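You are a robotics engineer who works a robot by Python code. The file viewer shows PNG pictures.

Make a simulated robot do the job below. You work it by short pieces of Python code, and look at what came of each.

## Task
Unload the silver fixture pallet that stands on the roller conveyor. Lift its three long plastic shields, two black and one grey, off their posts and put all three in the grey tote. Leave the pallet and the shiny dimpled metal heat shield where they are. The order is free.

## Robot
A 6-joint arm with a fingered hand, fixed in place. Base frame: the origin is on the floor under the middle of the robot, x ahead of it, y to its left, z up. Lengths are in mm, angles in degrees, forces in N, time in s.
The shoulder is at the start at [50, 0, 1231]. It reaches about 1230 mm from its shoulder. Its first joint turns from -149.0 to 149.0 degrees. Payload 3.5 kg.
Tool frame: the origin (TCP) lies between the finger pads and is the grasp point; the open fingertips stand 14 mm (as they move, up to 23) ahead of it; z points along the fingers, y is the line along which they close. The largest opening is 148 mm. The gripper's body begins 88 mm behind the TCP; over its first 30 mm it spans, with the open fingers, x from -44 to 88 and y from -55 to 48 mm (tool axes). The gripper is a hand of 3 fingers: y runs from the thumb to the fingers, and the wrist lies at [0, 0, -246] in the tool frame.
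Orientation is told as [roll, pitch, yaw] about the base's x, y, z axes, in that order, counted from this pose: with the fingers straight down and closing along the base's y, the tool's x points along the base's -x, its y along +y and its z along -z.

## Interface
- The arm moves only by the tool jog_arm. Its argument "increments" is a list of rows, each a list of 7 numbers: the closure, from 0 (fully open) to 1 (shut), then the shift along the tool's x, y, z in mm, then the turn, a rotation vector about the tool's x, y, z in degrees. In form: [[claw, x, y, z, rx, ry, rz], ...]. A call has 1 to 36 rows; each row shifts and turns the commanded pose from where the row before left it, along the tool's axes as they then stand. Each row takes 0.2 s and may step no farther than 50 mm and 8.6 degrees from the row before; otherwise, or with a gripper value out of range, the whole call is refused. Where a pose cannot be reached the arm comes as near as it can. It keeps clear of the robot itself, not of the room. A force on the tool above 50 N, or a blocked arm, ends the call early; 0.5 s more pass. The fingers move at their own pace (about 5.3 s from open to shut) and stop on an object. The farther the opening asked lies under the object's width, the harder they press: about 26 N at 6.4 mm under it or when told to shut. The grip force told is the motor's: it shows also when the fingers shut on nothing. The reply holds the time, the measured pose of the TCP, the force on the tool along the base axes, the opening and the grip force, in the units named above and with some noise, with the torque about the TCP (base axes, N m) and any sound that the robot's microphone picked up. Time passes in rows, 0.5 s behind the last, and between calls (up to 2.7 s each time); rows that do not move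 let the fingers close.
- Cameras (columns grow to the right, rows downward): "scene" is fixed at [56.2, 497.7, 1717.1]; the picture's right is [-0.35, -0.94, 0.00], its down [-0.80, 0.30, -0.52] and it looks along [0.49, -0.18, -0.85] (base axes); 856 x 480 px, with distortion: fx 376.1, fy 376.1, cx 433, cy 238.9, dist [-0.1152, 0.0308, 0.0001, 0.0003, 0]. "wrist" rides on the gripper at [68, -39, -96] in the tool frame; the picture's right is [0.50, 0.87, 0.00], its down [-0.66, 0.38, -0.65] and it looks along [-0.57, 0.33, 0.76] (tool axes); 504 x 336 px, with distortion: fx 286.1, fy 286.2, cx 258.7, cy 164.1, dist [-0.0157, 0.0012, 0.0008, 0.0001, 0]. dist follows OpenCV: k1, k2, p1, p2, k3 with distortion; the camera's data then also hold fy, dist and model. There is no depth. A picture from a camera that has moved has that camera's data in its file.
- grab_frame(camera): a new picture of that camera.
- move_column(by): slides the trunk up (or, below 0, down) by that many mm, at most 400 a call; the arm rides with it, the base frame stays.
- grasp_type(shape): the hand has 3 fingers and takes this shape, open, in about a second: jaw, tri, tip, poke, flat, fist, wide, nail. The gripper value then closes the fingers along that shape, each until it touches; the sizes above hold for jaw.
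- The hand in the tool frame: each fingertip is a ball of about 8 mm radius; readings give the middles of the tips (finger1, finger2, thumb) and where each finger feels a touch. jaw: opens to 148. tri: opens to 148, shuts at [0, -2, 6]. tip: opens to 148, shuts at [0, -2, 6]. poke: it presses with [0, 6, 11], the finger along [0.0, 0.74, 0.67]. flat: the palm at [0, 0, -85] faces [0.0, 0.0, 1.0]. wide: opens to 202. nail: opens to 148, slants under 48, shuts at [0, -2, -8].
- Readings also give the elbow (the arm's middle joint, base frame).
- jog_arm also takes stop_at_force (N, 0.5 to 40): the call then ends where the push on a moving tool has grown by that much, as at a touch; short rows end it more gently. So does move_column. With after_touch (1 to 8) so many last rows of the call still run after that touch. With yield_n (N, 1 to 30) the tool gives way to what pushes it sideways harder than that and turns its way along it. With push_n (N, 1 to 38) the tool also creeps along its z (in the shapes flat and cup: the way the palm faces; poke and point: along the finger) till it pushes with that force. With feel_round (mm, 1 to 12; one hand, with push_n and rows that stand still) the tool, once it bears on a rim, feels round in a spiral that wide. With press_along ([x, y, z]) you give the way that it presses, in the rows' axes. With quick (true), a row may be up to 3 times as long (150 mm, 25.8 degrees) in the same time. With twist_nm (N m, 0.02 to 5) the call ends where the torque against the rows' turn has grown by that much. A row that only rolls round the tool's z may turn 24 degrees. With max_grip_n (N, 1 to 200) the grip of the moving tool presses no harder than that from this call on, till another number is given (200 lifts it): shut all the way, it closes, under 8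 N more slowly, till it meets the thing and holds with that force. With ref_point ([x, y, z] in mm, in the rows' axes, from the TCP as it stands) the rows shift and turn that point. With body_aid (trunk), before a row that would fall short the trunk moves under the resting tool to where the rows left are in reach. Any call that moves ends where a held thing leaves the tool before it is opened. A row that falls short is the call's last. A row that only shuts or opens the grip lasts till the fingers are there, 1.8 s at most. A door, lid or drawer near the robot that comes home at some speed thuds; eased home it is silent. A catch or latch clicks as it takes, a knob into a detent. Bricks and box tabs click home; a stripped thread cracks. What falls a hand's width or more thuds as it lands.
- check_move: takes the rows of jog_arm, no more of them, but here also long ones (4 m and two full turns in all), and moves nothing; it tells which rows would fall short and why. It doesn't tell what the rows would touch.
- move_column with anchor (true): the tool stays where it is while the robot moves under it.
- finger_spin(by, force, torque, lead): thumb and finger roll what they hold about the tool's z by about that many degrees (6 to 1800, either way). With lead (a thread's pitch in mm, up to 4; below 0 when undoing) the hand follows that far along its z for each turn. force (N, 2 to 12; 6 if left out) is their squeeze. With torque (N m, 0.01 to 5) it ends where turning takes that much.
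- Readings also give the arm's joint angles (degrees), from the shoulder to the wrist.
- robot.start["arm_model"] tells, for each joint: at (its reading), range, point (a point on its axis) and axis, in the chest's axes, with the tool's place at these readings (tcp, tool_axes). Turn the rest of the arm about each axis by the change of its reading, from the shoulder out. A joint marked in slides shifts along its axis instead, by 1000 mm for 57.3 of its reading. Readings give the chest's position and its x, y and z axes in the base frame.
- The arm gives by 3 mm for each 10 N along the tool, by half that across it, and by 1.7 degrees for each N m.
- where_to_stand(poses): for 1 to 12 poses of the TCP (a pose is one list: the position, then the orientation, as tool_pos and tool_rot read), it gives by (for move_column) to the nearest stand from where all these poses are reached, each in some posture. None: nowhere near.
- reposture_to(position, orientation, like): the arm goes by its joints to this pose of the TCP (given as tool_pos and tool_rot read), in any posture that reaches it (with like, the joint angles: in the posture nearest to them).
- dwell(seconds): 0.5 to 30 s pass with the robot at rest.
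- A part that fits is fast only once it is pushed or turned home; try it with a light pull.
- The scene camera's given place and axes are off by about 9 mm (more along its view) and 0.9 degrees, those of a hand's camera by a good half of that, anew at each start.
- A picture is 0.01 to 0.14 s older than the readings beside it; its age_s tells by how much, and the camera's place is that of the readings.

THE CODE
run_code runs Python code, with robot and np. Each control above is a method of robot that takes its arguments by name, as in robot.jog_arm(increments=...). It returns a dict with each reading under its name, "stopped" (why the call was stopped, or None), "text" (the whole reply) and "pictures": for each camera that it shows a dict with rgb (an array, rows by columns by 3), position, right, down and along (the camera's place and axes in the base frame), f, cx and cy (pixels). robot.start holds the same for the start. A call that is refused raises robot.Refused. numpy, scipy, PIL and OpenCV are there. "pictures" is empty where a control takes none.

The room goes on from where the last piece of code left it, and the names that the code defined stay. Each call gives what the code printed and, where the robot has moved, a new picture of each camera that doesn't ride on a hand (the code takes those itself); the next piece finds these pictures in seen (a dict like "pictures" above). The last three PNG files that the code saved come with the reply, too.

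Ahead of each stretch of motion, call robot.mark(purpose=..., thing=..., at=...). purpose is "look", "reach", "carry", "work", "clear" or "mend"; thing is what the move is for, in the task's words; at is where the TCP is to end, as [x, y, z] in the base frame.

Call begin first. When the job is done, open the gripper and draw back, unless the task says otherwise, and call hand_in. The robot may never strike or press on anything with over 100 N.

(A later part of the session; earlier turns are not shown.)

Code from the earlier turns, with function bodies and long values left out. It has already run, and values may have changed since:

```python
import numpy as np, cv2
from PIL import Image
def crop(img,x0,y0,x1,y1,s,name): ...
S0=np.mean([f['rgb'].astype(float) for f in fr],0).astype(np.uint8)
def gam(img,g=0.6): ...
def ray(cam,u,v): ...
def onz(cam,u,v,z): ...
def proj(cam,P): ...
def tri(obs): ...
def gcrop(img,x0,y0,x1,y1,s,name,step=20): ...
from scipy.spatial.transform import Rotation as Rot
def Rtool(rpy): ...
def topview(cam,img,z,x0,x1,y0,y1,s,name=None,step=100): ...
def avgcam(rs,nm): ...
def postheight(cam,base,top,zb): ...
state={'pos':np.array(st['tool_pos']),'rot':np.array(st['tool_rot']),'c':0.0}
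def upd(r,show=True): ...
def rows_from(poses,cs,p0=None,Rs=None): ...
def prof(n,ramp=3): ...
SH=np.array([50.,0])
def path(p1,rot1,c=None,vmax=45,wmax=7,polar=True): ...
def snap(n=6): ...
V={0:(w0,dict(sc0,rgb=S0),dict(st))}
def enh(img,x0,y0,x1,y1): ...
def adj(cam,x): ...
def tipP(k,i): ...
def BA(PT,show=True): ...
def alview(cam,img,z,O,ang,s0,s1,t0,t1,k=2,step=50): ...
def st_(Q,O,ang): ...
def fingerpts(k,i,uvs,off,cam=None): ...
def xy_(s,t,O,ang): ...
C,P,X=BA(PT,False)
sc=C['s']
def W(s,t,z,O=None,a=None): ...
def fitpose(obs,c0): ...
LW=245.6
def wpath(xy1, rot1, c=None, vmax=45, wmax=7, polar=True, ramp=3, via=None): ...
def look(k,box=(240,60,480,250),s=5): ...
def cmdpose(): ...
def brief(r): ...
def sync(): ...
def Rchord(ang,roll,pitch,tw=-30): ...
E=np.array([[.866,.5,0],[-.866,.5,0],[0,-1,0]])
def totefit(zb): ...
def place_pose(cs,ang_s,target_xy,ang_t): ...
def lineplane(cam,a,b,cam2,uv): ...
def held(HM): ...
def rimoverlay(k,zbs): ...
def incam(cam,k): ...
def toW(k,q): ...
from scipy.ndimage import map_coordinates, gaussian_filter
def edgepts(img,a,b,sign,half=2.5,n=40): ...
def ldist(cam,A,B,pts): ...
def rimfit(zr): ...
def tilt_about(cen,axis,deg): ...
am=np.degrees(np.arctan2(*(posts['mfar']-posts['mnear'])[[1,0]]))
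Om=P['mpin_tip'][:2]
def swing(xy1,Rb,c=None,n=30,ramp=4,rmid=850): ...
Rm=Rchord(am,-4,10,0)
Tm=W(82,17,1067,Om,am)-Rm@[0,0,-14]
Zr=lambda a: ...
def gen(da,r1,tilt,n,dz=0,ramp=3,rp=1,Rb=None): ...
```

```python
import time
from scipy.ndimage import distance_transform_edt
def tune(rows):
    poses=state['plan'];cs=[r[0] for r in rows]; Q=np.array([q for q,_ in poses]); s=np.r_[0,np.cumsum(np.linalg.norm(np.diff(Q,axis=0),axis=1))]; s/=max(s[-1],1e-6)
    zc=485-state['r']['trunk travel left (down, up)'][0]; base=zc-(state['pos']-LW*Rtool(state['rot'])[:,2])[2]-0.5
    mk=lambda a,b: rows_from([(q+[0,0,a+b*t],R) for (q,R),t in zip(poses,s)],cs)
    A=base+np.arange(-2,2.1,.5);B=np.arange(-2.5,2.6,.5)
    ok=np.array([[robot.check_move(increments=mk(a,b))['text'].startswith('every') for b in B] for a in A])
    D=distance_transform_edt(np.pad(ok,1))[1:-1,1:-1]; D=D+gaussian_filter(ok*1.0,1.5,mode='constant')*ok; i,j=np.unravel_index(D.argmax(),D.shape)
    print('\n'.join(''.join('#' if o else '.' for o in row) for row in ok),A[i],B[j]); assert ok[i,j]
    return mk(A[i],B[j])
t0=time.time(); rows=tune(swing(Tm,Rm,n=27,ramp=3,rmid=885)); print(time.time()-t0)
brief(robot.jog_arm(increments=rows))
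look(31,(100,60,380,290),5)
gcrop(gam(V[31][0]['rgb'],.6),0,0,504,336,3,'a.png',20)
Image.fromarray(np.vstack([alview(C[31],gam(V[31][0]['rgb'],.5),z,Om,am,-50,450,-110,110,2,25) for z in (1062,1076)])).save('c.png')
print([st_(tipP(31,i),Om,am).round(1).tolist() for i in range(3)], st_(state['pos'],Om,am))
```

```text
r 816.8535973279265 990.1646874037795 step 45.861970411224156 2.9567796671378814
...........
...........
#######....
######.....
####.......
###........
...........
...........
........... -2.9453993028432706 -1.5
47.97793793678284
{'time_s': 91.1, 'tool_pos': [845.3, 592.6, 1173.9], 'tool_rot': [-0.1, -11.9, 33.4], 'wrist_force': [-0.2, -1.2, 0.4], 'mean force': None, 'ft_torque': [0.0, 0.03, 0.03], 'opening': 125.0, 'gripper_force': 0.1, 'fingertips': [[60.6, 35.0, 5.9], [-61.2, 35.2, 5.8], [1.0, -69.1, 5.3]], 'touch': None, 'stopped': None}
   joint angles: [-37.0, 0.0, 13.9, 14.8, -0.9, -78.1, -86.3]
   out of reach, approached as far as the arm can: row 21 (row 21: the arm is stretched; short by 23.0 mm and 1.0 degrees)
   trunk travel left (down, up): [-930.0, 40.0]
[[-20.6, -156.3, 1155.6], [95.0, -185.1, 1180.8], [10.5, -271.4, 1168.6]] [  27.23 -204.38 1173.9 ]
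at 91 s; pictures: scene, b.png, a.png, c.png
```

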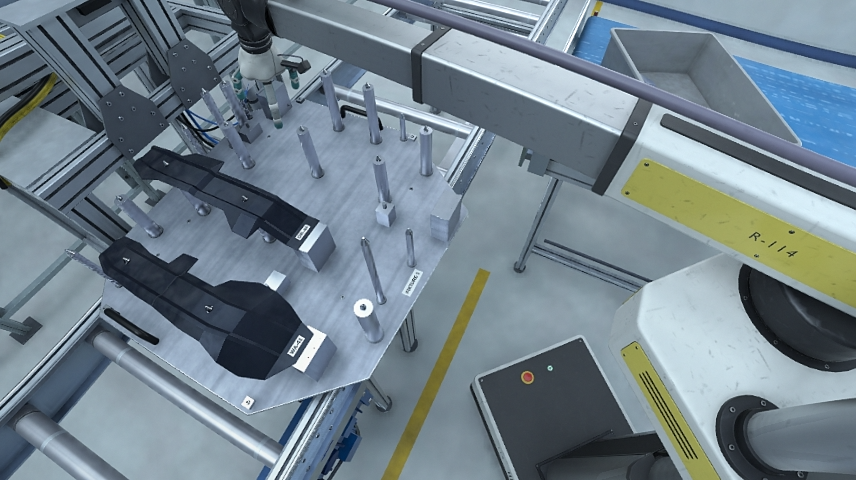

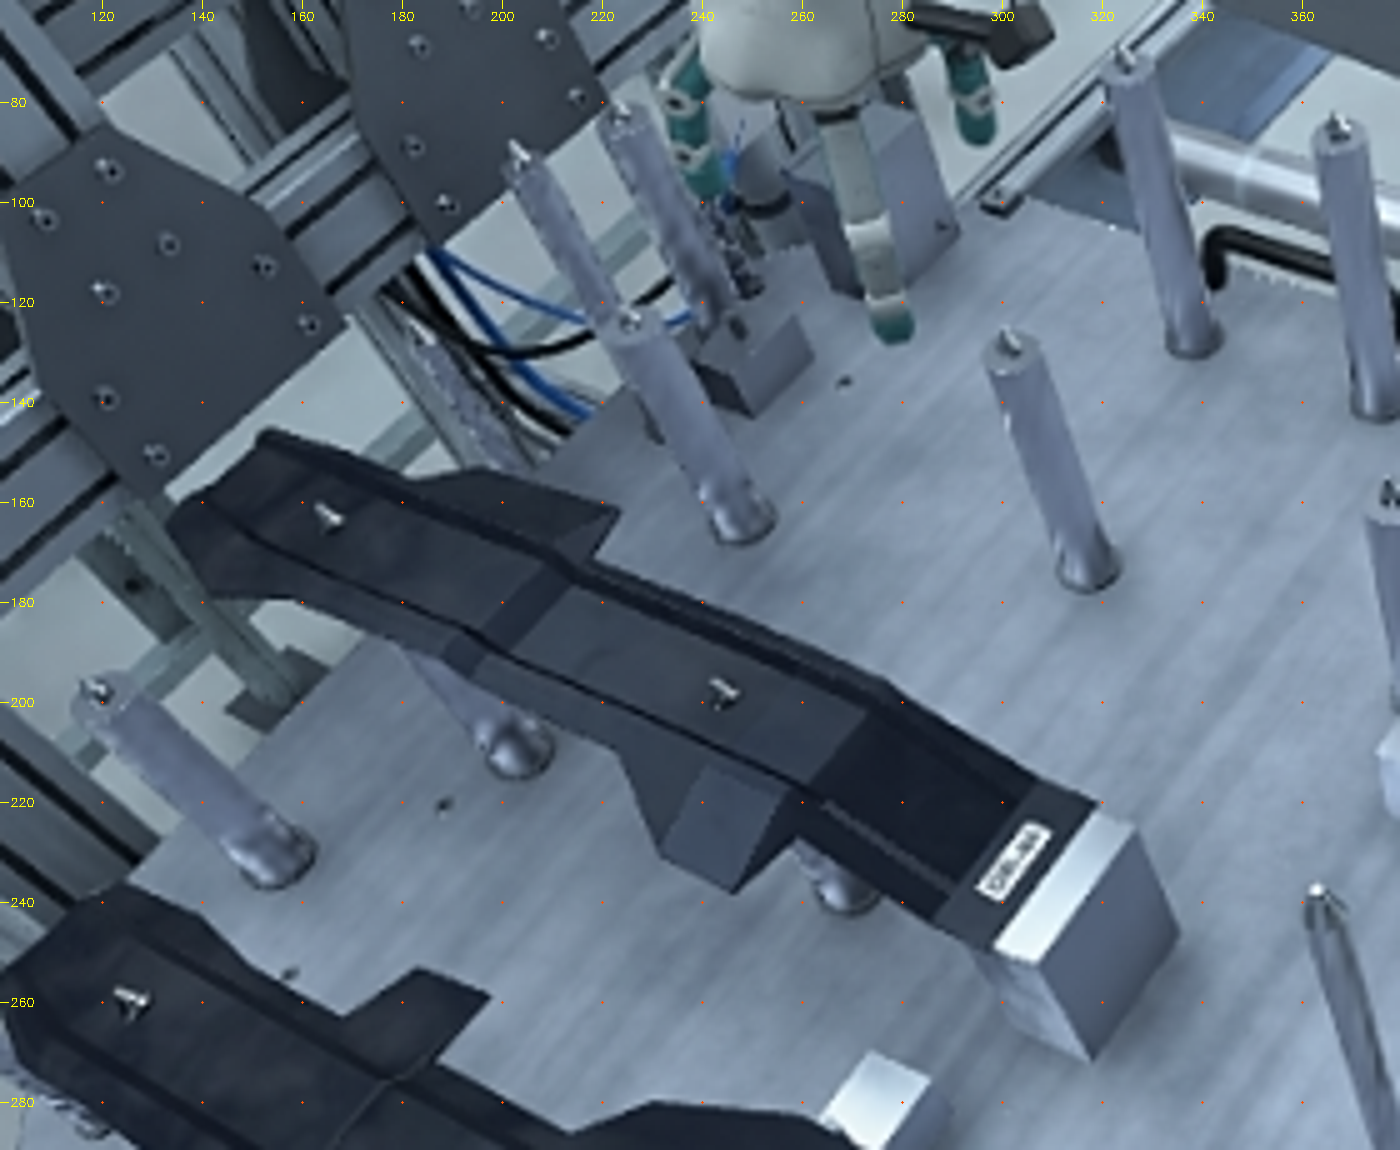

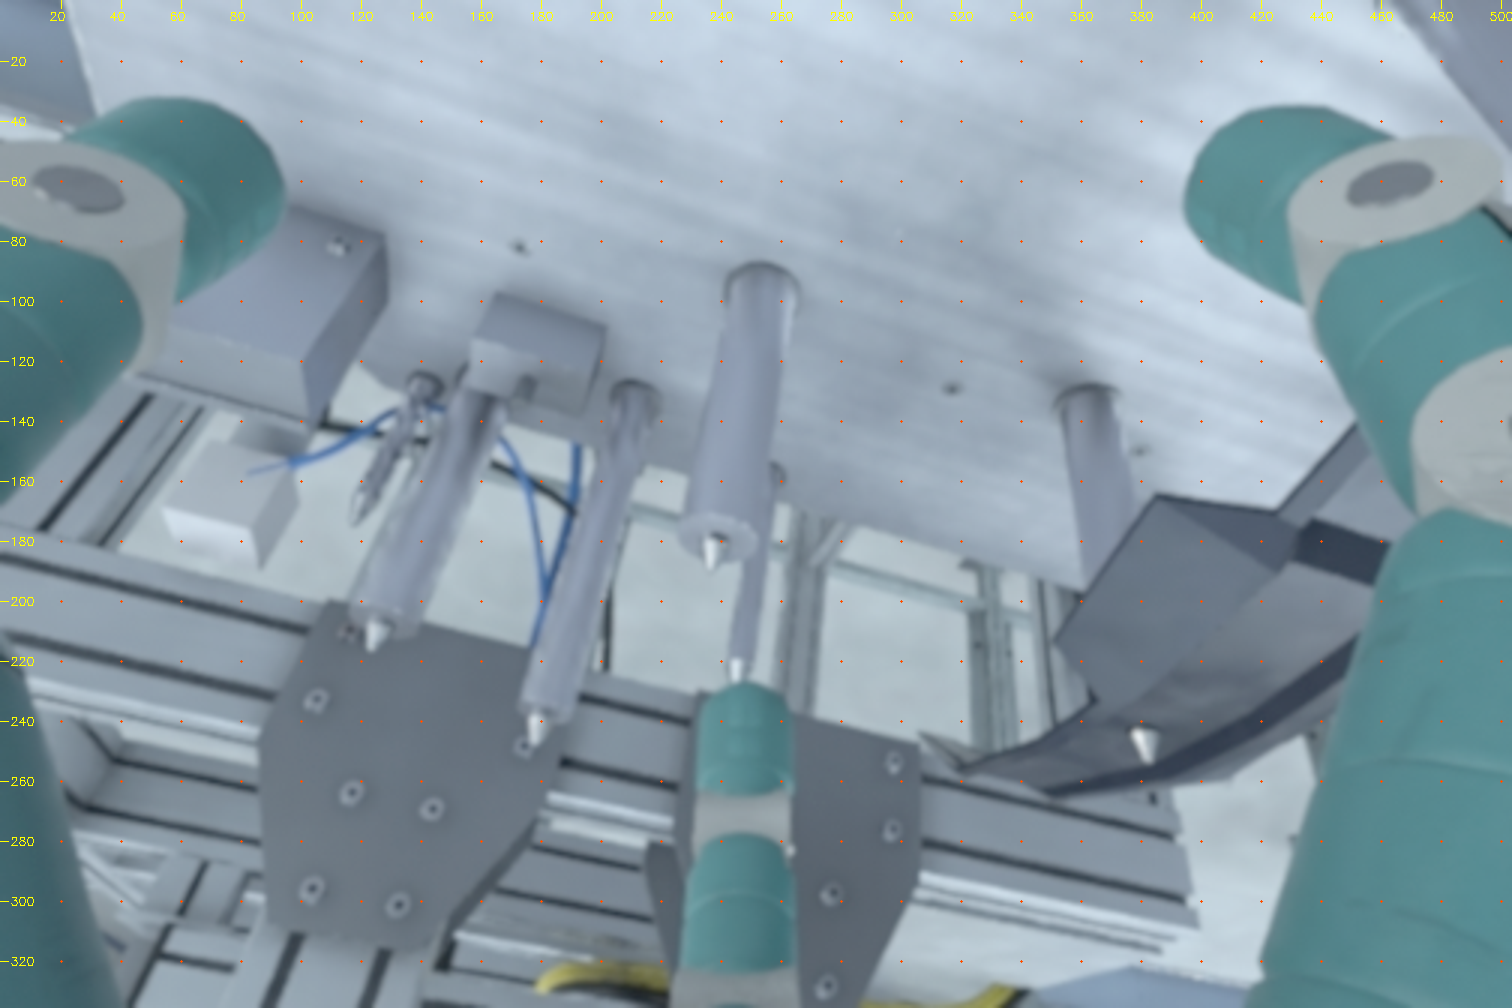

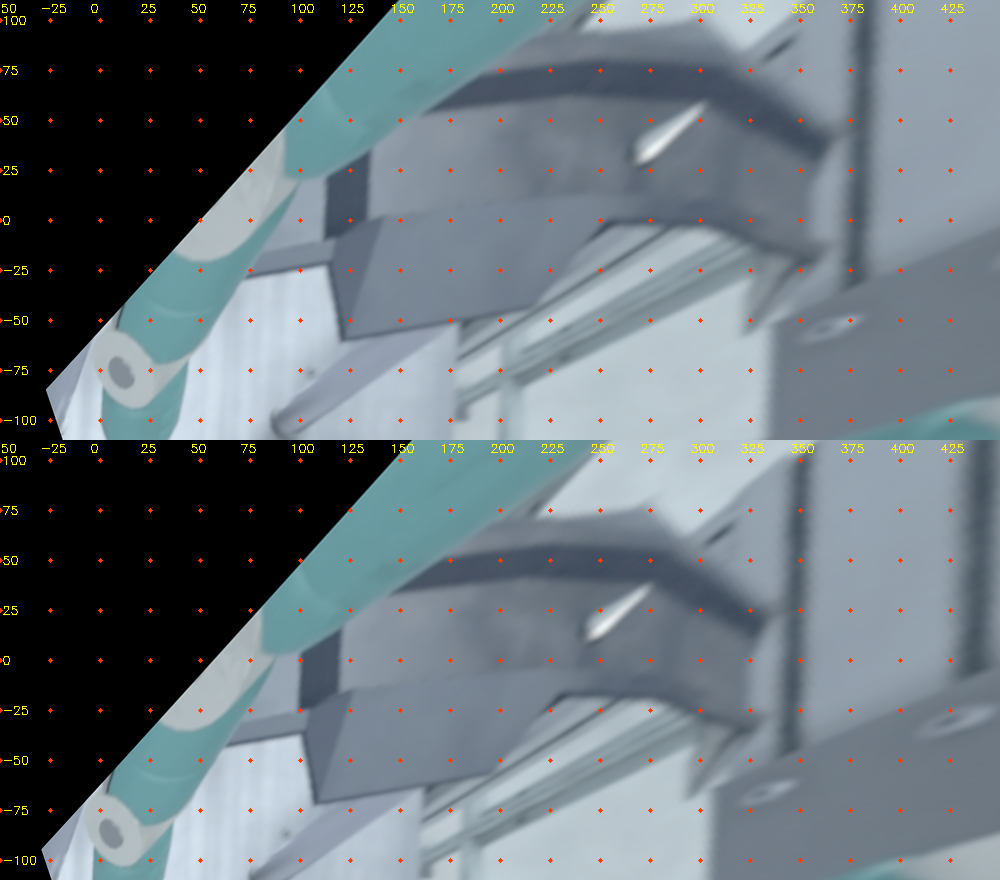

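```python
for nm,o in dict(fpin=[('s',162.7,160.3),(31,383.5,254)],rtab=[('s',223.5,161.5),(2,298,307.5),(31,385,164)],rtabroot=[('s',218.5,171.3),(2,323,312),(31,426,170.5)],rtabfar=[('s',195,152.7),(31,351,212)],bendR=[('s',153,145),(31,320,257)],bendL=[('s',138.5,158),(31,352,266)]).items():
    q,e=tri([(C[k],u,v) for k,u,v in o]);print(nm,st_(q,Om,am),e); P['m_'+nm]=q
o,d=ray(C[31],306,243.5); a=st_(o,Om,am);b=st_(o+d,Om,am)-a
for t in (-45,-38,-30,-20): print(t,a+b*(t-a[1])/b[1])
sync(); rows=tune(wpath(Tm,Rm,vmax=40))
brief(robot.jog_arm(increments=rows))
look(32,(100,60,380,290),5)
gcrop(gam(V[32][0]['rgb'],.6),0,0,504,336,3,'a.png',20)
Image.fromarray(np.vstack([alview(C[32],gam(V[32][0]['rgb'],.5),z,Om,am,-50,450,-110,110,2,25) for z in (1062,1076)])).save('c.png')
print([st_(tipP(32,i),Om,am).round(1).tolist() for i in range(3)], st_(state['pos'],Om,am))
```

```text
fpin [ 225.26    1.35 1100.5 ] [0.3, 0.3]
rtab [ 112.13  -67.92 1070.4 ] [0.2, 0.3, 0.3]
rtabroot [  99.42  -36.16 1075.1 ] [1.4, 0.6, 1.8]
rtabfar [ 190.66  -59.01 1078.5 ] [1.0, 1.0]
bendR [ 315.7  -38.1 1081.3] [0.1, 0.1]
bendL [ 312.74   11.15 1085.2 ] [0.4, 0.4]
-45 [ 351.59  -45.   1047.68]
-38 [ 368.38  -38.   1039.46]
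-30 [ 387.57  -30.   1030.07]
-20 [ 411.55  -20.   1018.33]
......#####
.....######
...########
..#########
.##########
##########.
#########..
########...
#######.... -1.0489621958954558 0.5
{'time_s': 93.4, 'tool_pos': [721.6, 783.8, 1172.4], 'tool_rot': [-4.1, -10.0, 48.2], 'wrist_force': [-0.3, 0.0, 0.1], 'mean force': None, 'ft_torque': [-0.02, -0.01, -0.03], 'opening': 125.0, 'gripper_force': 0.0, 'fingertips': [[60.6, 35.0, 5.9], [-61.2, 35.2, 5.8], [1.0, -69.1, 5.3]], 'touch': None, 'stopped': None}
   joint angles: [-50.5, 0.0, 15.6, 15.9, -4.6, -80.2, -87.0]
   trunk travel left (down, up): [-930.0, 40.0]
[[25.9, 49.8, 1153.6], [145.8, 51.5, 1174.9], [84.5, -53.3, 1171.9]] [  84.56   16.01 1172.4 ]
at 93 s; pictures: scene, b.png, a.png, c.png
```

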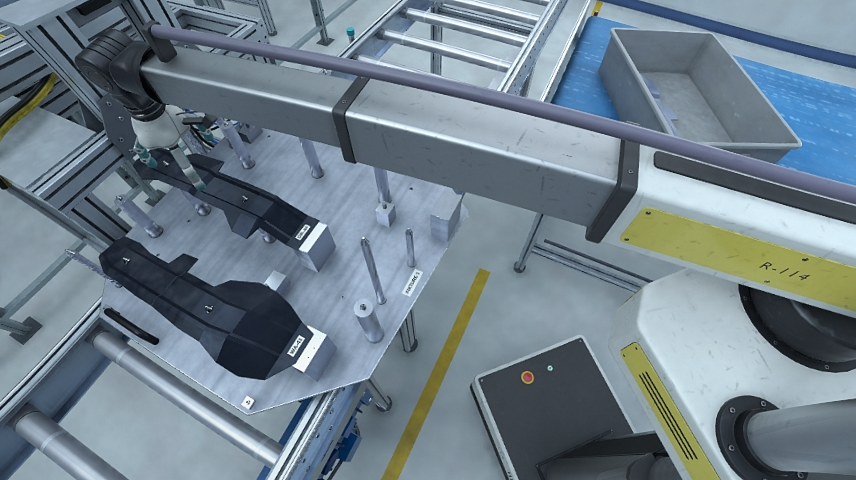

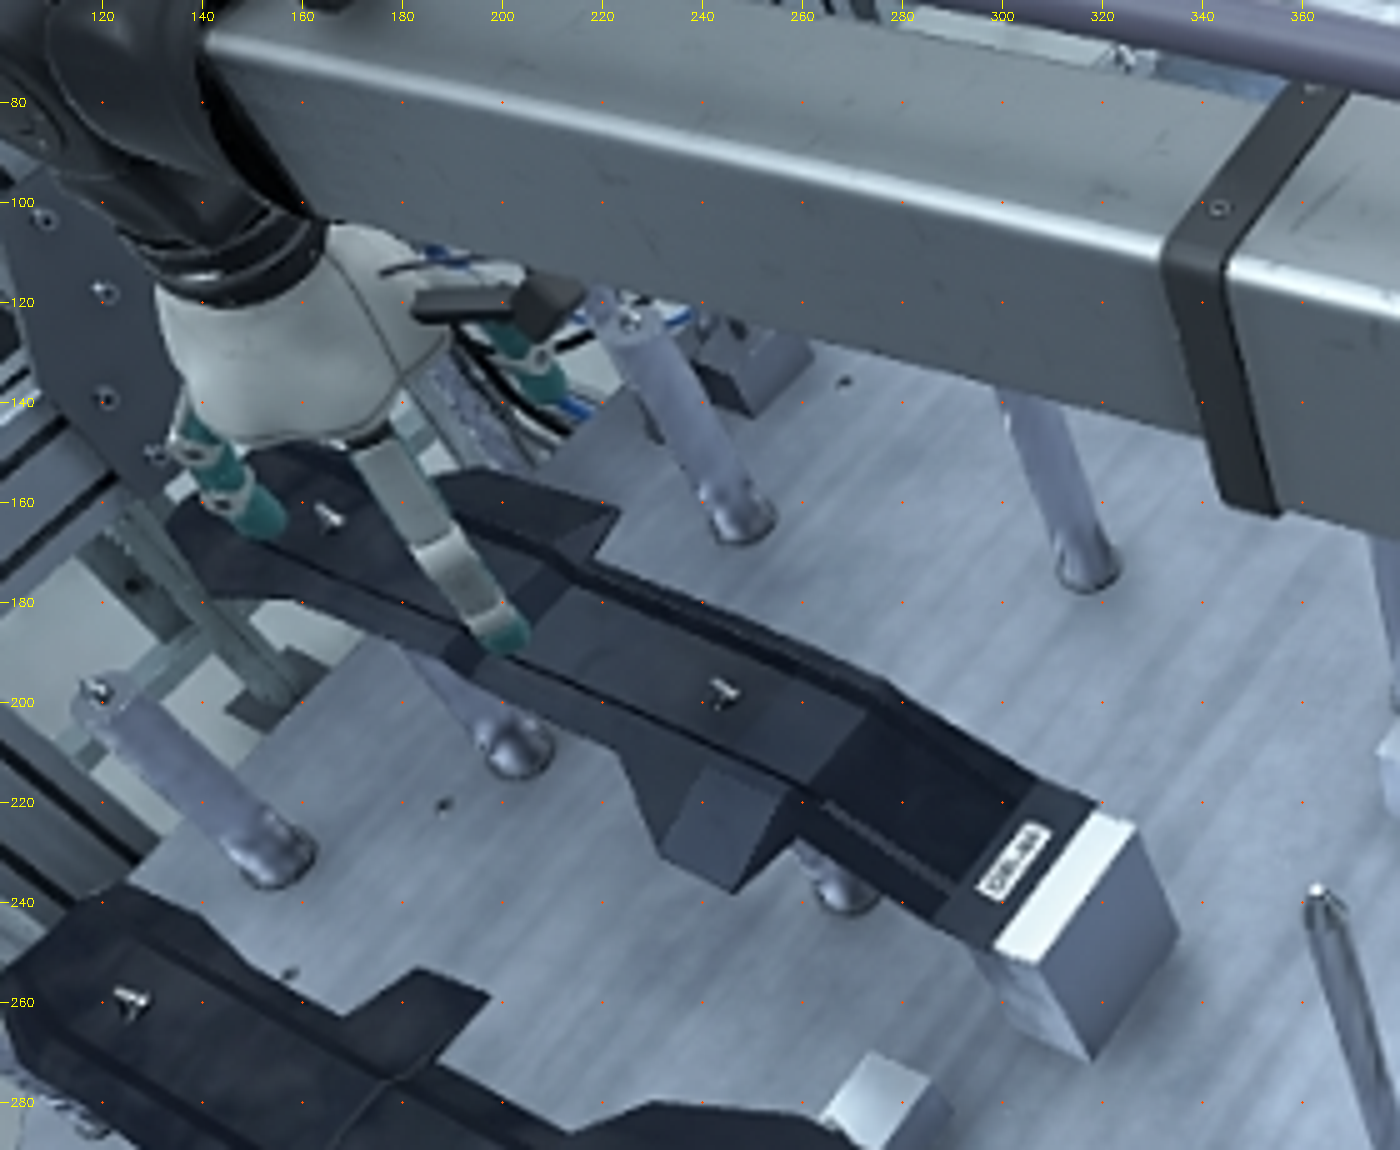

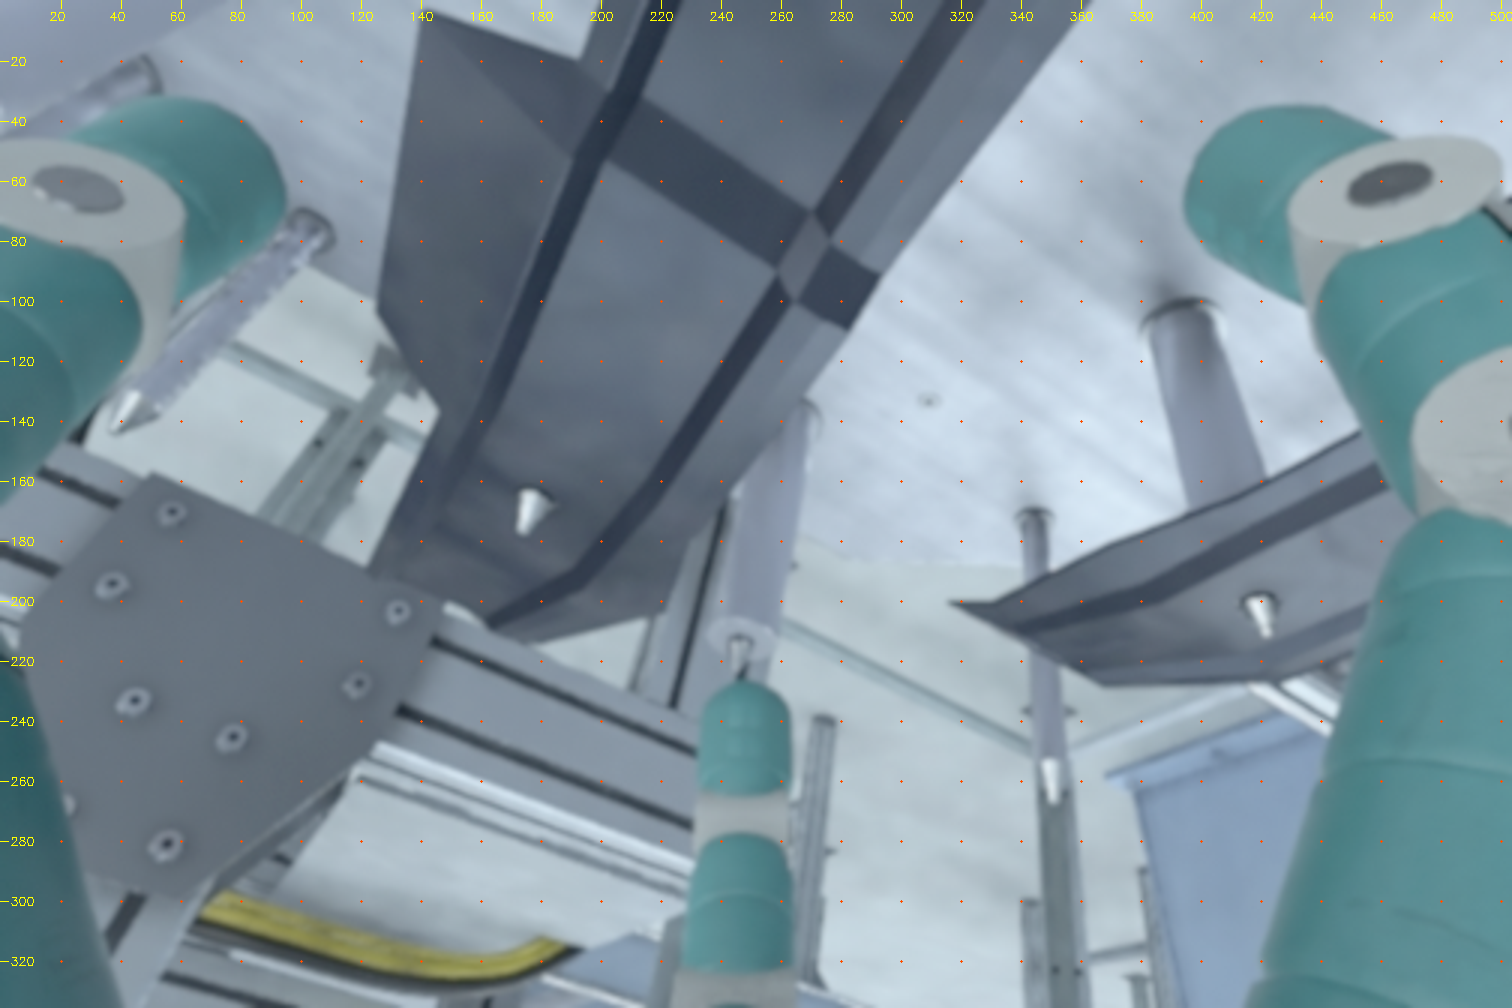

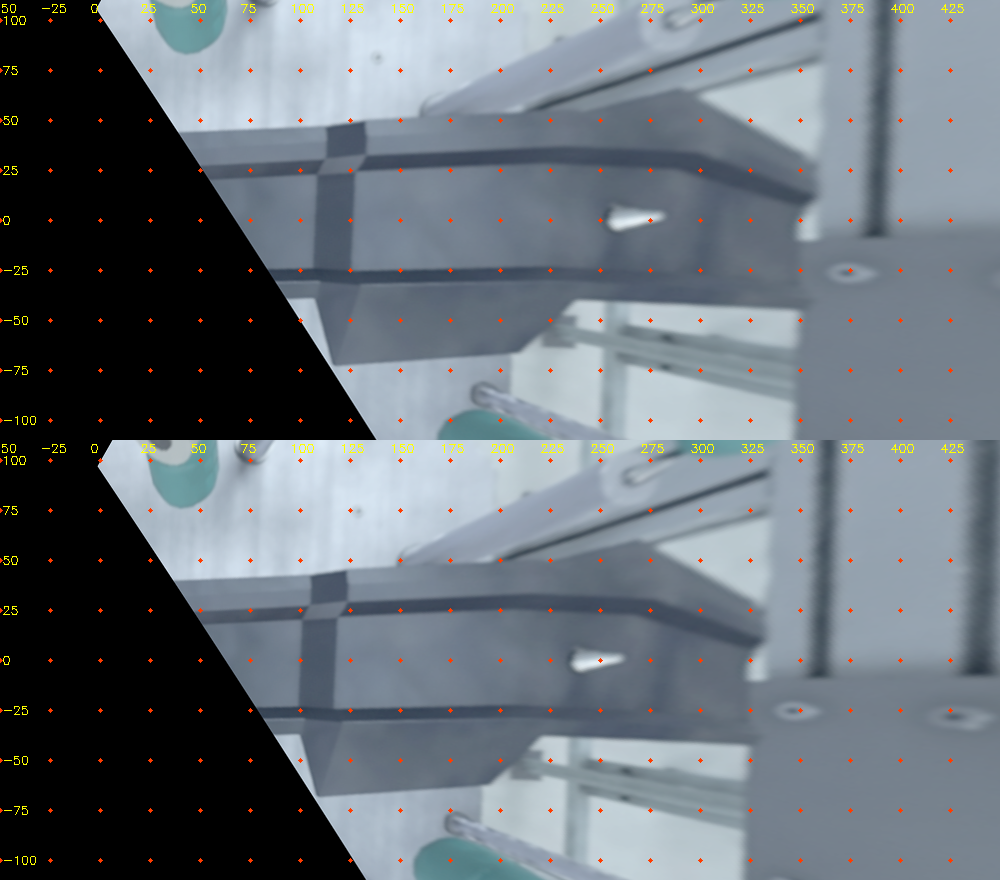

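```python
for nm,o in dict(lnear=[('s',193.5,194.5),(32,293.5,91)],lfar=[('s',188,191.5),(32,282.5,110)],rtabroot=[('s',218.5,171.3),(31,426,170.5),(32,193,20)],rtab=[('s',223.5,161.5),(31,385,164),(32,140,1.5)],fpin=[('s',162.7,160.3),(31,383.5,254),(32,174,177.5)],lwide=[('s',141.5,179),(32,221,204)]).items():
    q,e=tri([(C[k],u,v) for k,u,v in o]);print(nm,st_(q,Om,am),e); P['m_'+nm]=q
print('ledge',st_(lineplane(sc,(223,209.7),(194,195),C[32],(364,0)),Om,am))
print('ledge2',st_(lineplane(C[32],(364,0),(293.5,91),sc,(223,209.7)),Om,am))
print('ledge3',st_(lineplane(C[32],(282.5,110),(246,161),sc,(180,188.3)),Om,am))
print('redge',st_(lineplane(sc,(218.5,171.3),(276,195.3),C[31],(451,141)),Om,am))
Ol=np.array([425.5,792.8]); q,e=tri([(sc,122,256.5),(C[32],422.5,212)]); al=np.degrees(np.arctan2(*(q[:2]-Ol)[::-1])); print('WA far pin',q,e,al,st_(q,Ol,al)); P['l_fpin']=q
for uv in [(316,200.5),(332,200),(368,228.5),(369,182)]:
    o,d=ray(C[32],*uv); print(uv,[(z,proj(sc,o+d*(z-o[2])/d[2])[0].round(1).tolist(),st_(o+d*(z-o[2])/d[2],Ol,al).round().tolist()) for z in (1040,1060,1080)])
gcrop(gam(S0,.45),85,225,235,345,9,'a.png',10)
```

```text
lnear [ 104.3    41.98 1077.  ] [0.1, 0.1]
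lfar [ 117.98   42.59 1082.3 ] [0.7, 0.7]
rtabroot [  99.35  -36.22 1075.8 ] [1.8, 1.3, 0.6]
rtab [ 110.9   -68.65 1071.4 ] [1.3, 0.3, 1.4]
fpin [ 225.1     0.79 1100.6 ] [0.7, 0.4, 0.8]
lwide [ 255.36   57.16 1083.7 ] [1.6, 1.6]
ledge [  38.2    43.25 1065.84]
ledge2 [  23.54   43.48 1063.56]
ledge3 [ 139.09   43.67 1084.97]
redge [  67.3   -37.1  1070.26]
WA far pin [ 606.8  971.9 1070.7] [0.4, 0.4] 44.650252082976884 [ 254.85   -0.   1070.7 ]
(316, 200.5) [(1040, [126.1, 227.2], [345.0, -60.0, 1040.0]), (1060, [132.0, 219.6], [325.0, -78.0, 1060.0]), (1080, [138.1, 211.7], [304.0, -95.0, 1080.0])]
(332, 200) [(1040, [125.8, 233.6], [331.0, -47.0, 1040.0]), (1060, [131.8, 225.5], [312.0, -66.0, 1060.0]), (1080, [138.0, 217.0], [293.0, -85.0, 1080.0])]
(368, 228.5) [(1040, [96.3, 257.7], [344.0, 28.0, 1040.0]), (1060, [104.8, 247.4], [323.0, 2.0, 1060.0]), (1080, [113.5, 236.7], [303.0, -24.0, 1080.0])]
(369, 182) [(1040, [138.6, 243.8], [280.0, -42.0, 1040.0]), (1060, [143.6, 234.7], [266.0, -61.0, 1060.0]), (1080, [148.9, 225.2], [252.0, -81.0, 1080.0])]
at 93 s; pictures: a.png
```

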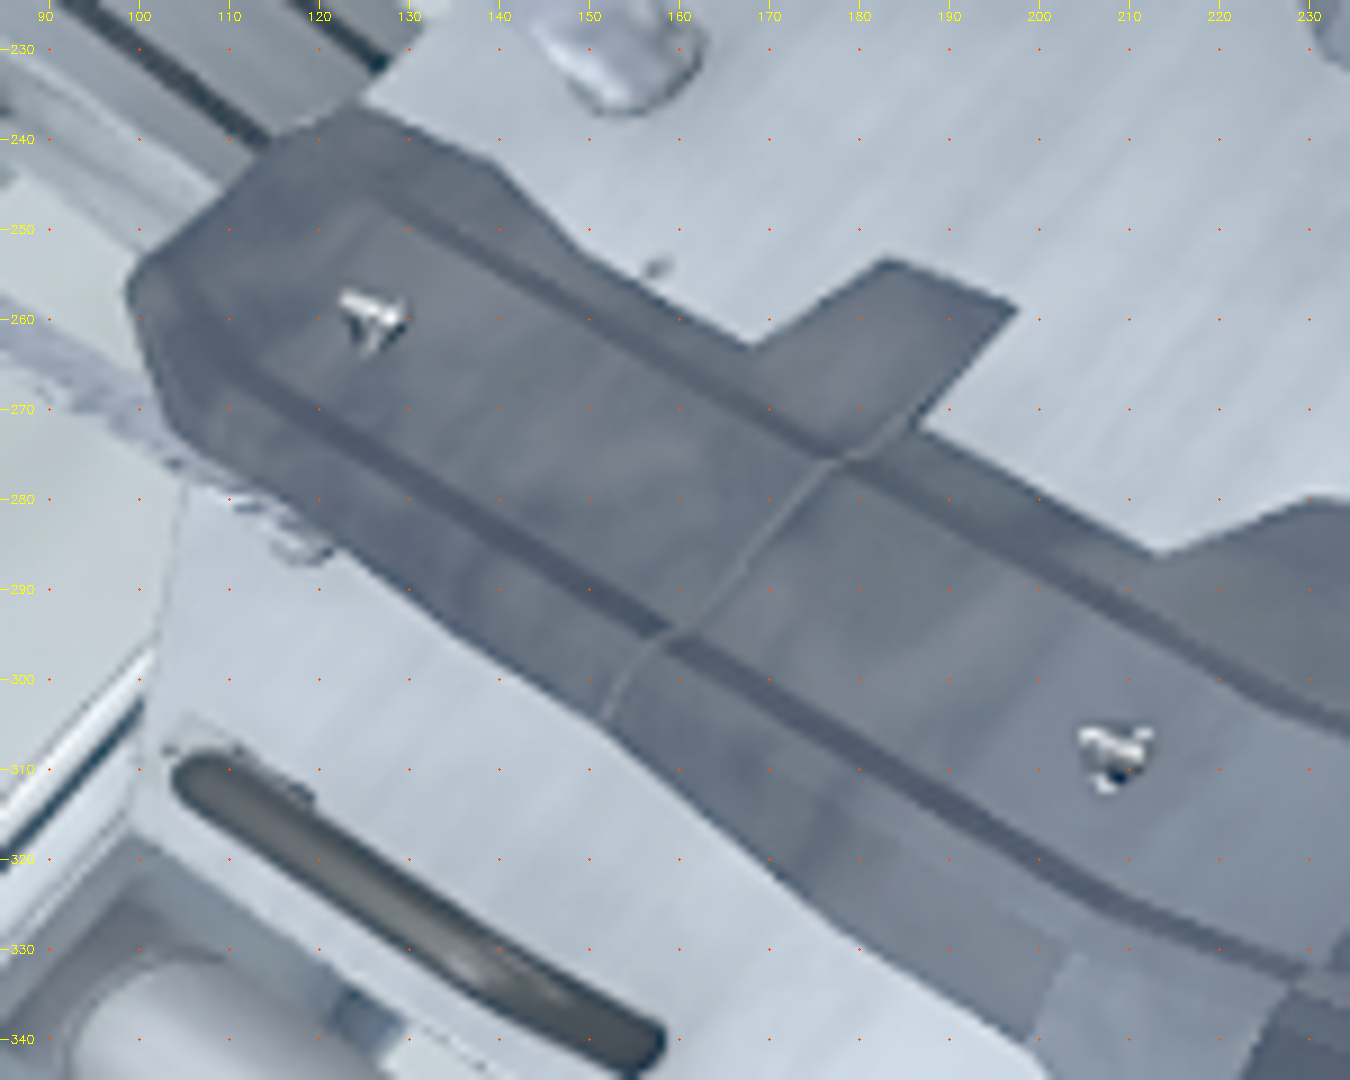

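```python
Rm=Rchord(am,2,11,0); Tm=W(83.5,19.5,1072.7,Om,am)-Rm@[0,0,-13.5]
print([st_(Tm+Rm@(e*70+[0,0,6]),Om,am).round(1).tolist() for e in E])
robot.mark(purpose='reach',thing='narrow black plastic shield',at=[float(v) for v in Tm])
sync(); rows=wpath(Tm,Rm,wmax=4,polar=False); print(robot.check_move(increments=rows)['text'])
brief(robot.jog_arm(increments=rows))
def tipsnow(O,a):
    r=state['r'];return [st_(np.array(r['tool_pos'])+Rtool(r['tool_rot'])@t,O,a).round(1).tolist() for t in r['fingertips']]
print(tipsnow(Om,am))
tp=tipsnow(Om,am)
if tp[0][1]>52.5 and tp[1][1]>52.5 and tp[2][1]<-45.5:
    brief(robot.move_column(by=float(Tm[2]+36-state['pos'][2])))
    brief(robot.move_column(by=-36,stop_at_force=5))
print(tipsnow(Om,am))
def lookb(k,box,s):
    look(k,box,s); gcrop(gam(V[k][0]['rgb'],.6),0,0,504,336,2,'a.png',20); gcrop(gam(V[k][1]['rgb'],.7),*box,s,'b.png',20)
lookb(33,(100,100,360,290),5)
```

```text
[[27.7, 55.6, 1043.2], [146.7, 54.7, 1066.4], [87.2, -49.8, 1051.1]]
every row is in reach
fingertips at the last pose, as now bent (base frame): [[653.0, 769.0, 1158.0], [735.0, 857.0, 1181.0], [771.0, 742.0, 1166.0]]
{'time_s': 94.3, 'tool_pos': [718.9, 789.1, 1173.1], 'tool_rot': [1.8, -11.1, 47.2], 'wrist_force': [1.2, -0.4, -0.3], 'mean force': None, 'ft_torque': [0.01, -0.02, 0.01], 'opening': 125.0, 'gripper_force': 0.0, 'fingertips': [[60.6, 35.0, 5.9], [-61.2, 35.2, 5.8], [1.0, -69.1, 5.3]], 'touch': None, 'stopped': None}
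   joint angles: [-49.3, 0.0, 15.5, 15.8, 1.5, -78.8, -88.2]
   trunk travel left (down, up): [-930.0, 40.0]
[[28.3, 57.0, 1156.7], [147.8, 56.6, 1180.3], [86.8, -47.3, 1165.6]]
{'time_s': 95.8, 'tool_pos': [719.0, 787.5, 1095.5], 'tool_rot': [2.1, -11.1, 47.1], 'wrist_force': [-0.2, -0.5, -0.3], 'mean force': None, 'ft_torque': [-0.03, 0.04, 0.02], 'opening': 125.0, 'gripper_force': 0.1, 'fingertips': [[60.6, 35.0, 5.9], [-61.2, 35.2, 5.8], [1.0, -69.1, 5.3]], 'touch': None, 'stopped': None}
   joint angles: [-49.3, 0.0, 15.5, 15.8, 1.6, -78.9, -88.2]
   trunk travel left (down, up): [-852.0, 118.0]
{'time_s': 98.8, 'tool_pos': [718.7, 788.2, 1058.9], 'tool_rot': [2.1, -11.0, 47.1], 'wrist_force': [0.0, 0.3, -0.2], 'mean force': None, 'ft_torque': [-0.01, -0.01, 0.03], 'opening': 125.0, 'gripper_force': 0.0, 'fingertips': [[60.6, 35.0, 5.9], [-61.2, 35.2, 5.8], [1.0, -69.1, 5.3]], 'touch': None, 'stopped': None}
   joint angles: [-49.3, 0.0, 15.5, 15.8, 1.6, -78.9, -88.2]
   trunk travel left (down, up): [-816.0, 154.0]
[[27.5, 56.7, 1042.8], [147.0, 56.1, 1066.2], [85.9, -47.7, 1051.0]]
at 99 s; pictures: scene, a.png, b.png
```

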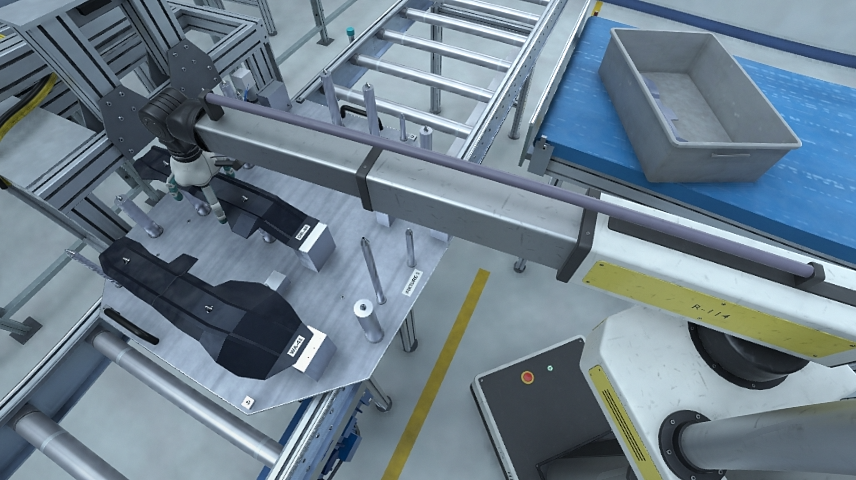

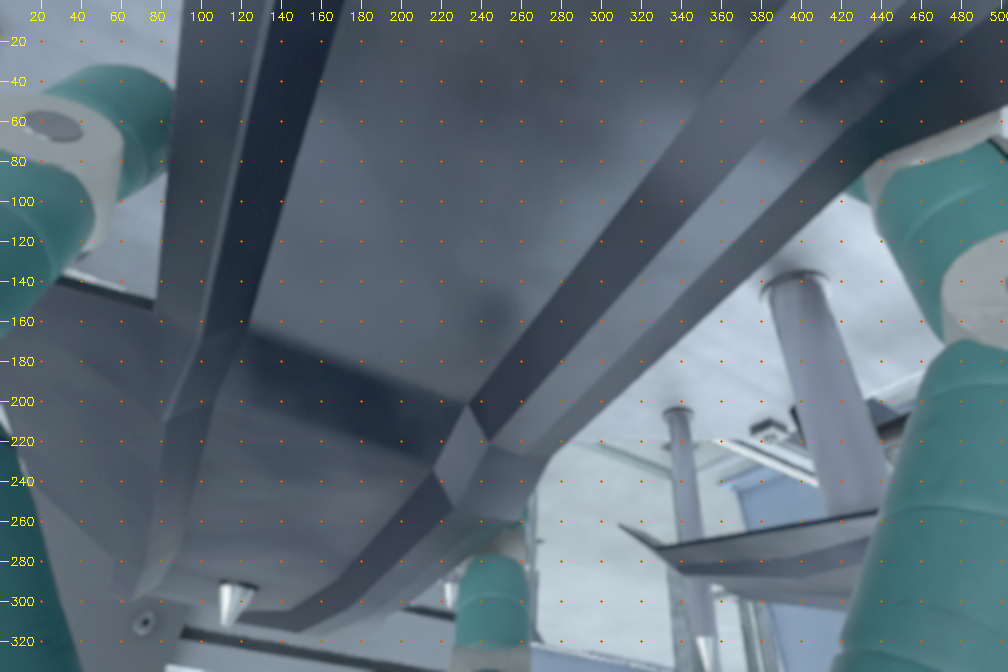

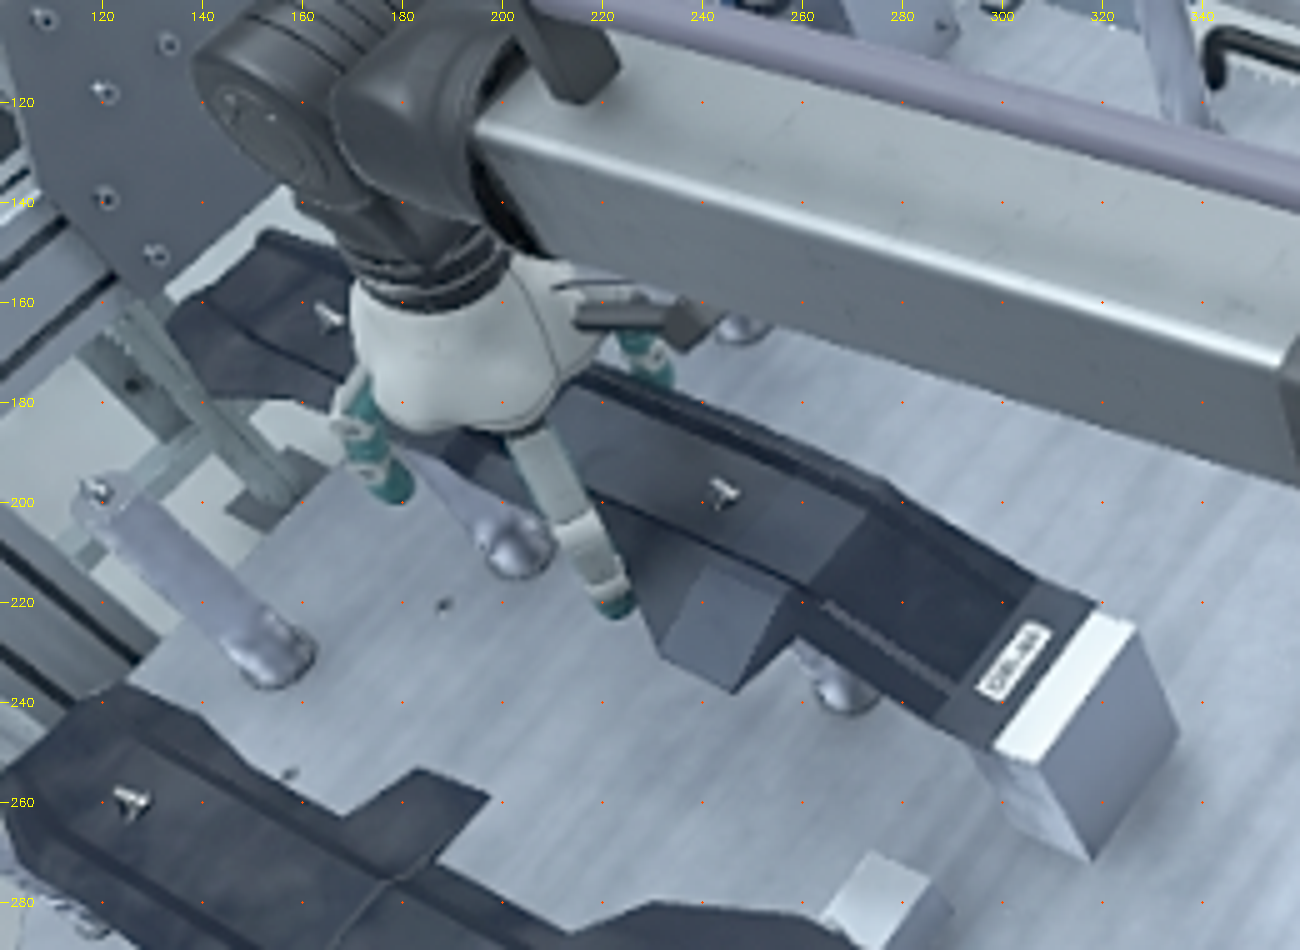

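```python
for nm,o in dict(tipR=[(32,316,200.5),(33,309,261.5)],bendR=[(32,332,200),(33,330,272),('s',124.5,236)]).items():
    q,e=tri([(C[k],u,v) for k,u,v in o]);print('WA',nm,st_(q,Ol,al),e); P['l_'+nm]=q
state['c']=0.59
brief(robot.jog_arm(increments=[[0.59,0,0,0,0,0,0]]*4))
print(tipsnow(Om,am))
lookb(34,(100,100,360,290),5)
```

```text
WA tipR [ 374.63  -33.71 1011.  ] [0.7, 0.7]
WA bendR [ 335.29  -41.94 1034.7 ] [1.1, 1.1, 0.1]
{'time_s': 100.9, 'tool_pos': [719.5, 789.3, 1059.9], 'tool_rot': [2.0, -11.0, 47.3], 'wrist_force': [-0.9, 1.8, 0.8], 'mean force': [-0.58, 1.12, -0.14], 'ft_torque': [-0.01, 0.02, 0.09], 'opening': 89.5, 'gripper_force': 25.9, 'fingertips': [[41.4, 24.0, 6.0], [-42.9, 25.7, 5.8], [0.3, -58.4, 6.2]], 'touch': [[52.0, 25.2, -19.8], [-54.1, 25.3, -20.9], [0.2, -56.0, -19.2]], 'stopped': None}
   joint angles: [-49.3, 0.0, 15.5, 15.8, 1.6, -78.9, -88.3]
   trunk travel left (down, up): [-816.0, 154.0]
[[47.6, 45.6, 1046.9], [130.3, 47.0, 1063.3], [88.3, -36.9, 1051.8]]
at 101 s; pictures: scene, a.png, b.png
```

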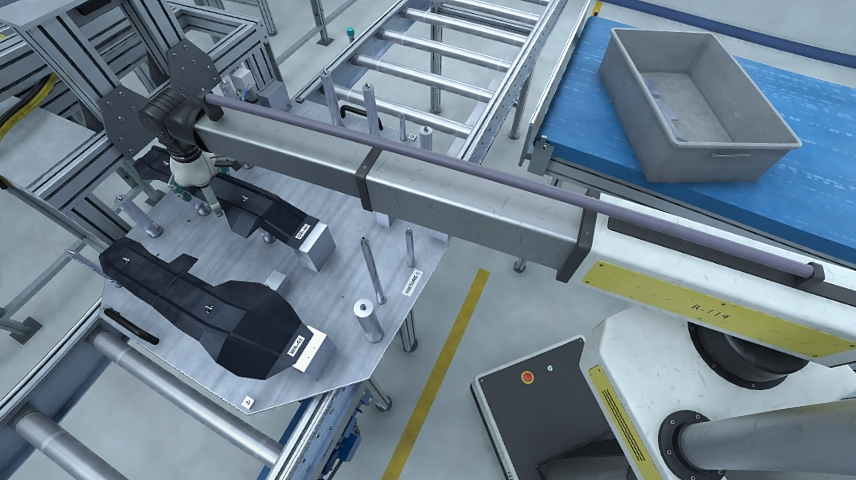

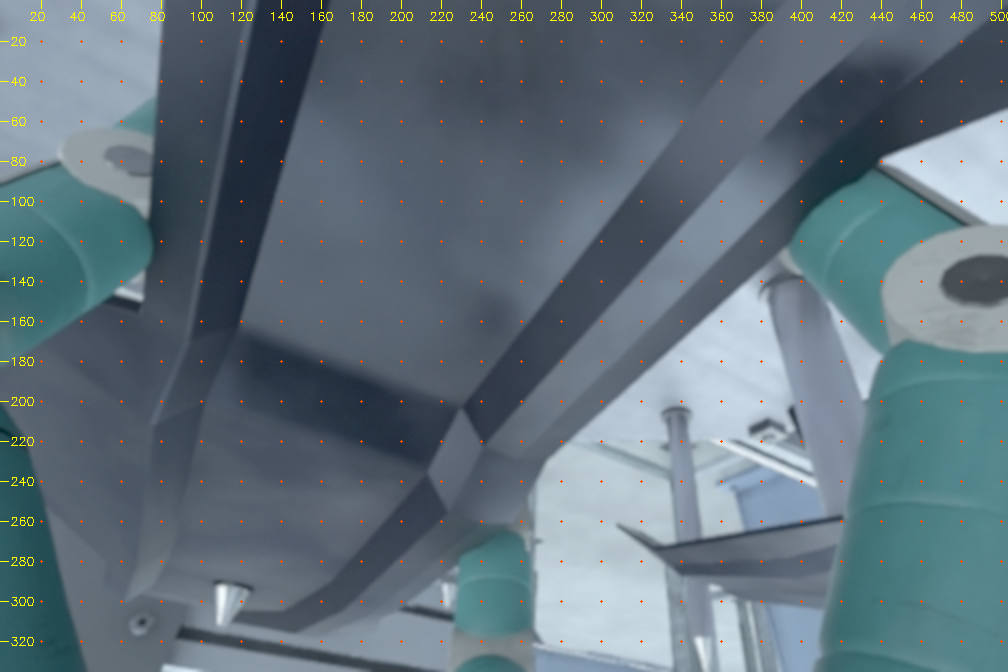

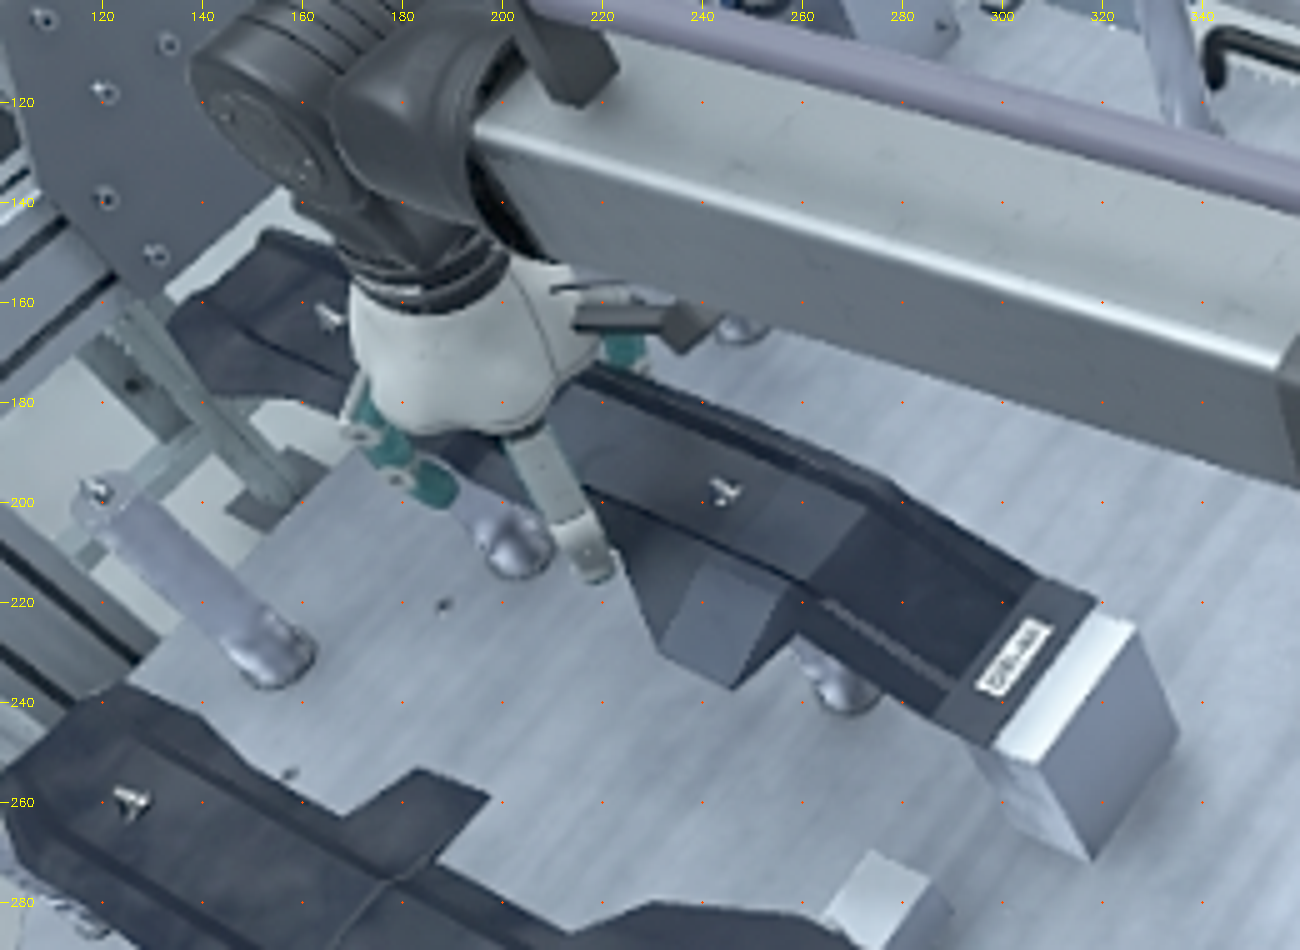

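```python
for o in ([('s',169,124.5),(32,50,157)],[('s',130.5,150.5),(32,132,203),(31,298,253.5)],[('s',121,93),(32,55,281)],[('s',189,100),(31,174,248)]):
    q,e=tri([(C[k],u,v) for k,u,v in o]);print('frame',q,st_(q,Om,am),np.linalg.norm(q[:2]-SH),e)
robot.mark(purpose='carry',thing='narrow black plastic shield',at=[705,-630,915])
brief(robot.move_column(by=25,stop_at_force=25))
lookb(35,(100,100,360,290),5)
```

```text
frame [1085.1  922.7 1013.1] [ 432.6  -158.04 1013.1 ] 1386.6532731724972 [1.6, 1.6]
frame [ 990.  1012.5 1030.7] [ 434.51  -27.26 1030.7 ] 1381.5774498738751 [1.2, 2.0, 0.8]
frame [ 977.8  939.9 1184.3] [ 372.76  -67.33 1184.3 ] 1320.6910501703264 [14.5, 14.5]
frame [1120.3  841.9 1067.5] [ 396.83 -238.59 1067.5 ] 1361.7406875025802 [16.5, 16.5]
{'time_s': 103.3, 'tool_pos': [718.8, 788.4, 1083.3], 'tool_rot': [2.0, -11.0, 47.1], 'wrist_force': [0.0, 1.0, -2.3], 'mean force': None, 'ft_torque': [0.02, 0.04, 0.01], 'opening': 76.7, 'gripper_force': 14.6, 'fingertips': [[21.2, 22.9, 1.4], [-22.5, 21.5, 1.8], [0.4, -56.5, 4.8]], 'touch': [[40.4, 25.7, -22.5], [-40.6, 24.0, -19.4], [0.4, -56.2, -23.0]], 'stopped': None}
   joint angles: [-49.3, 0.0, 15.5, 15.8, 1.7, -78.9, -88.2]
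   trunk travel left (down, up): [-841.0, 129.0]
at 103 s; pictures: scene, a.png, b.png
```

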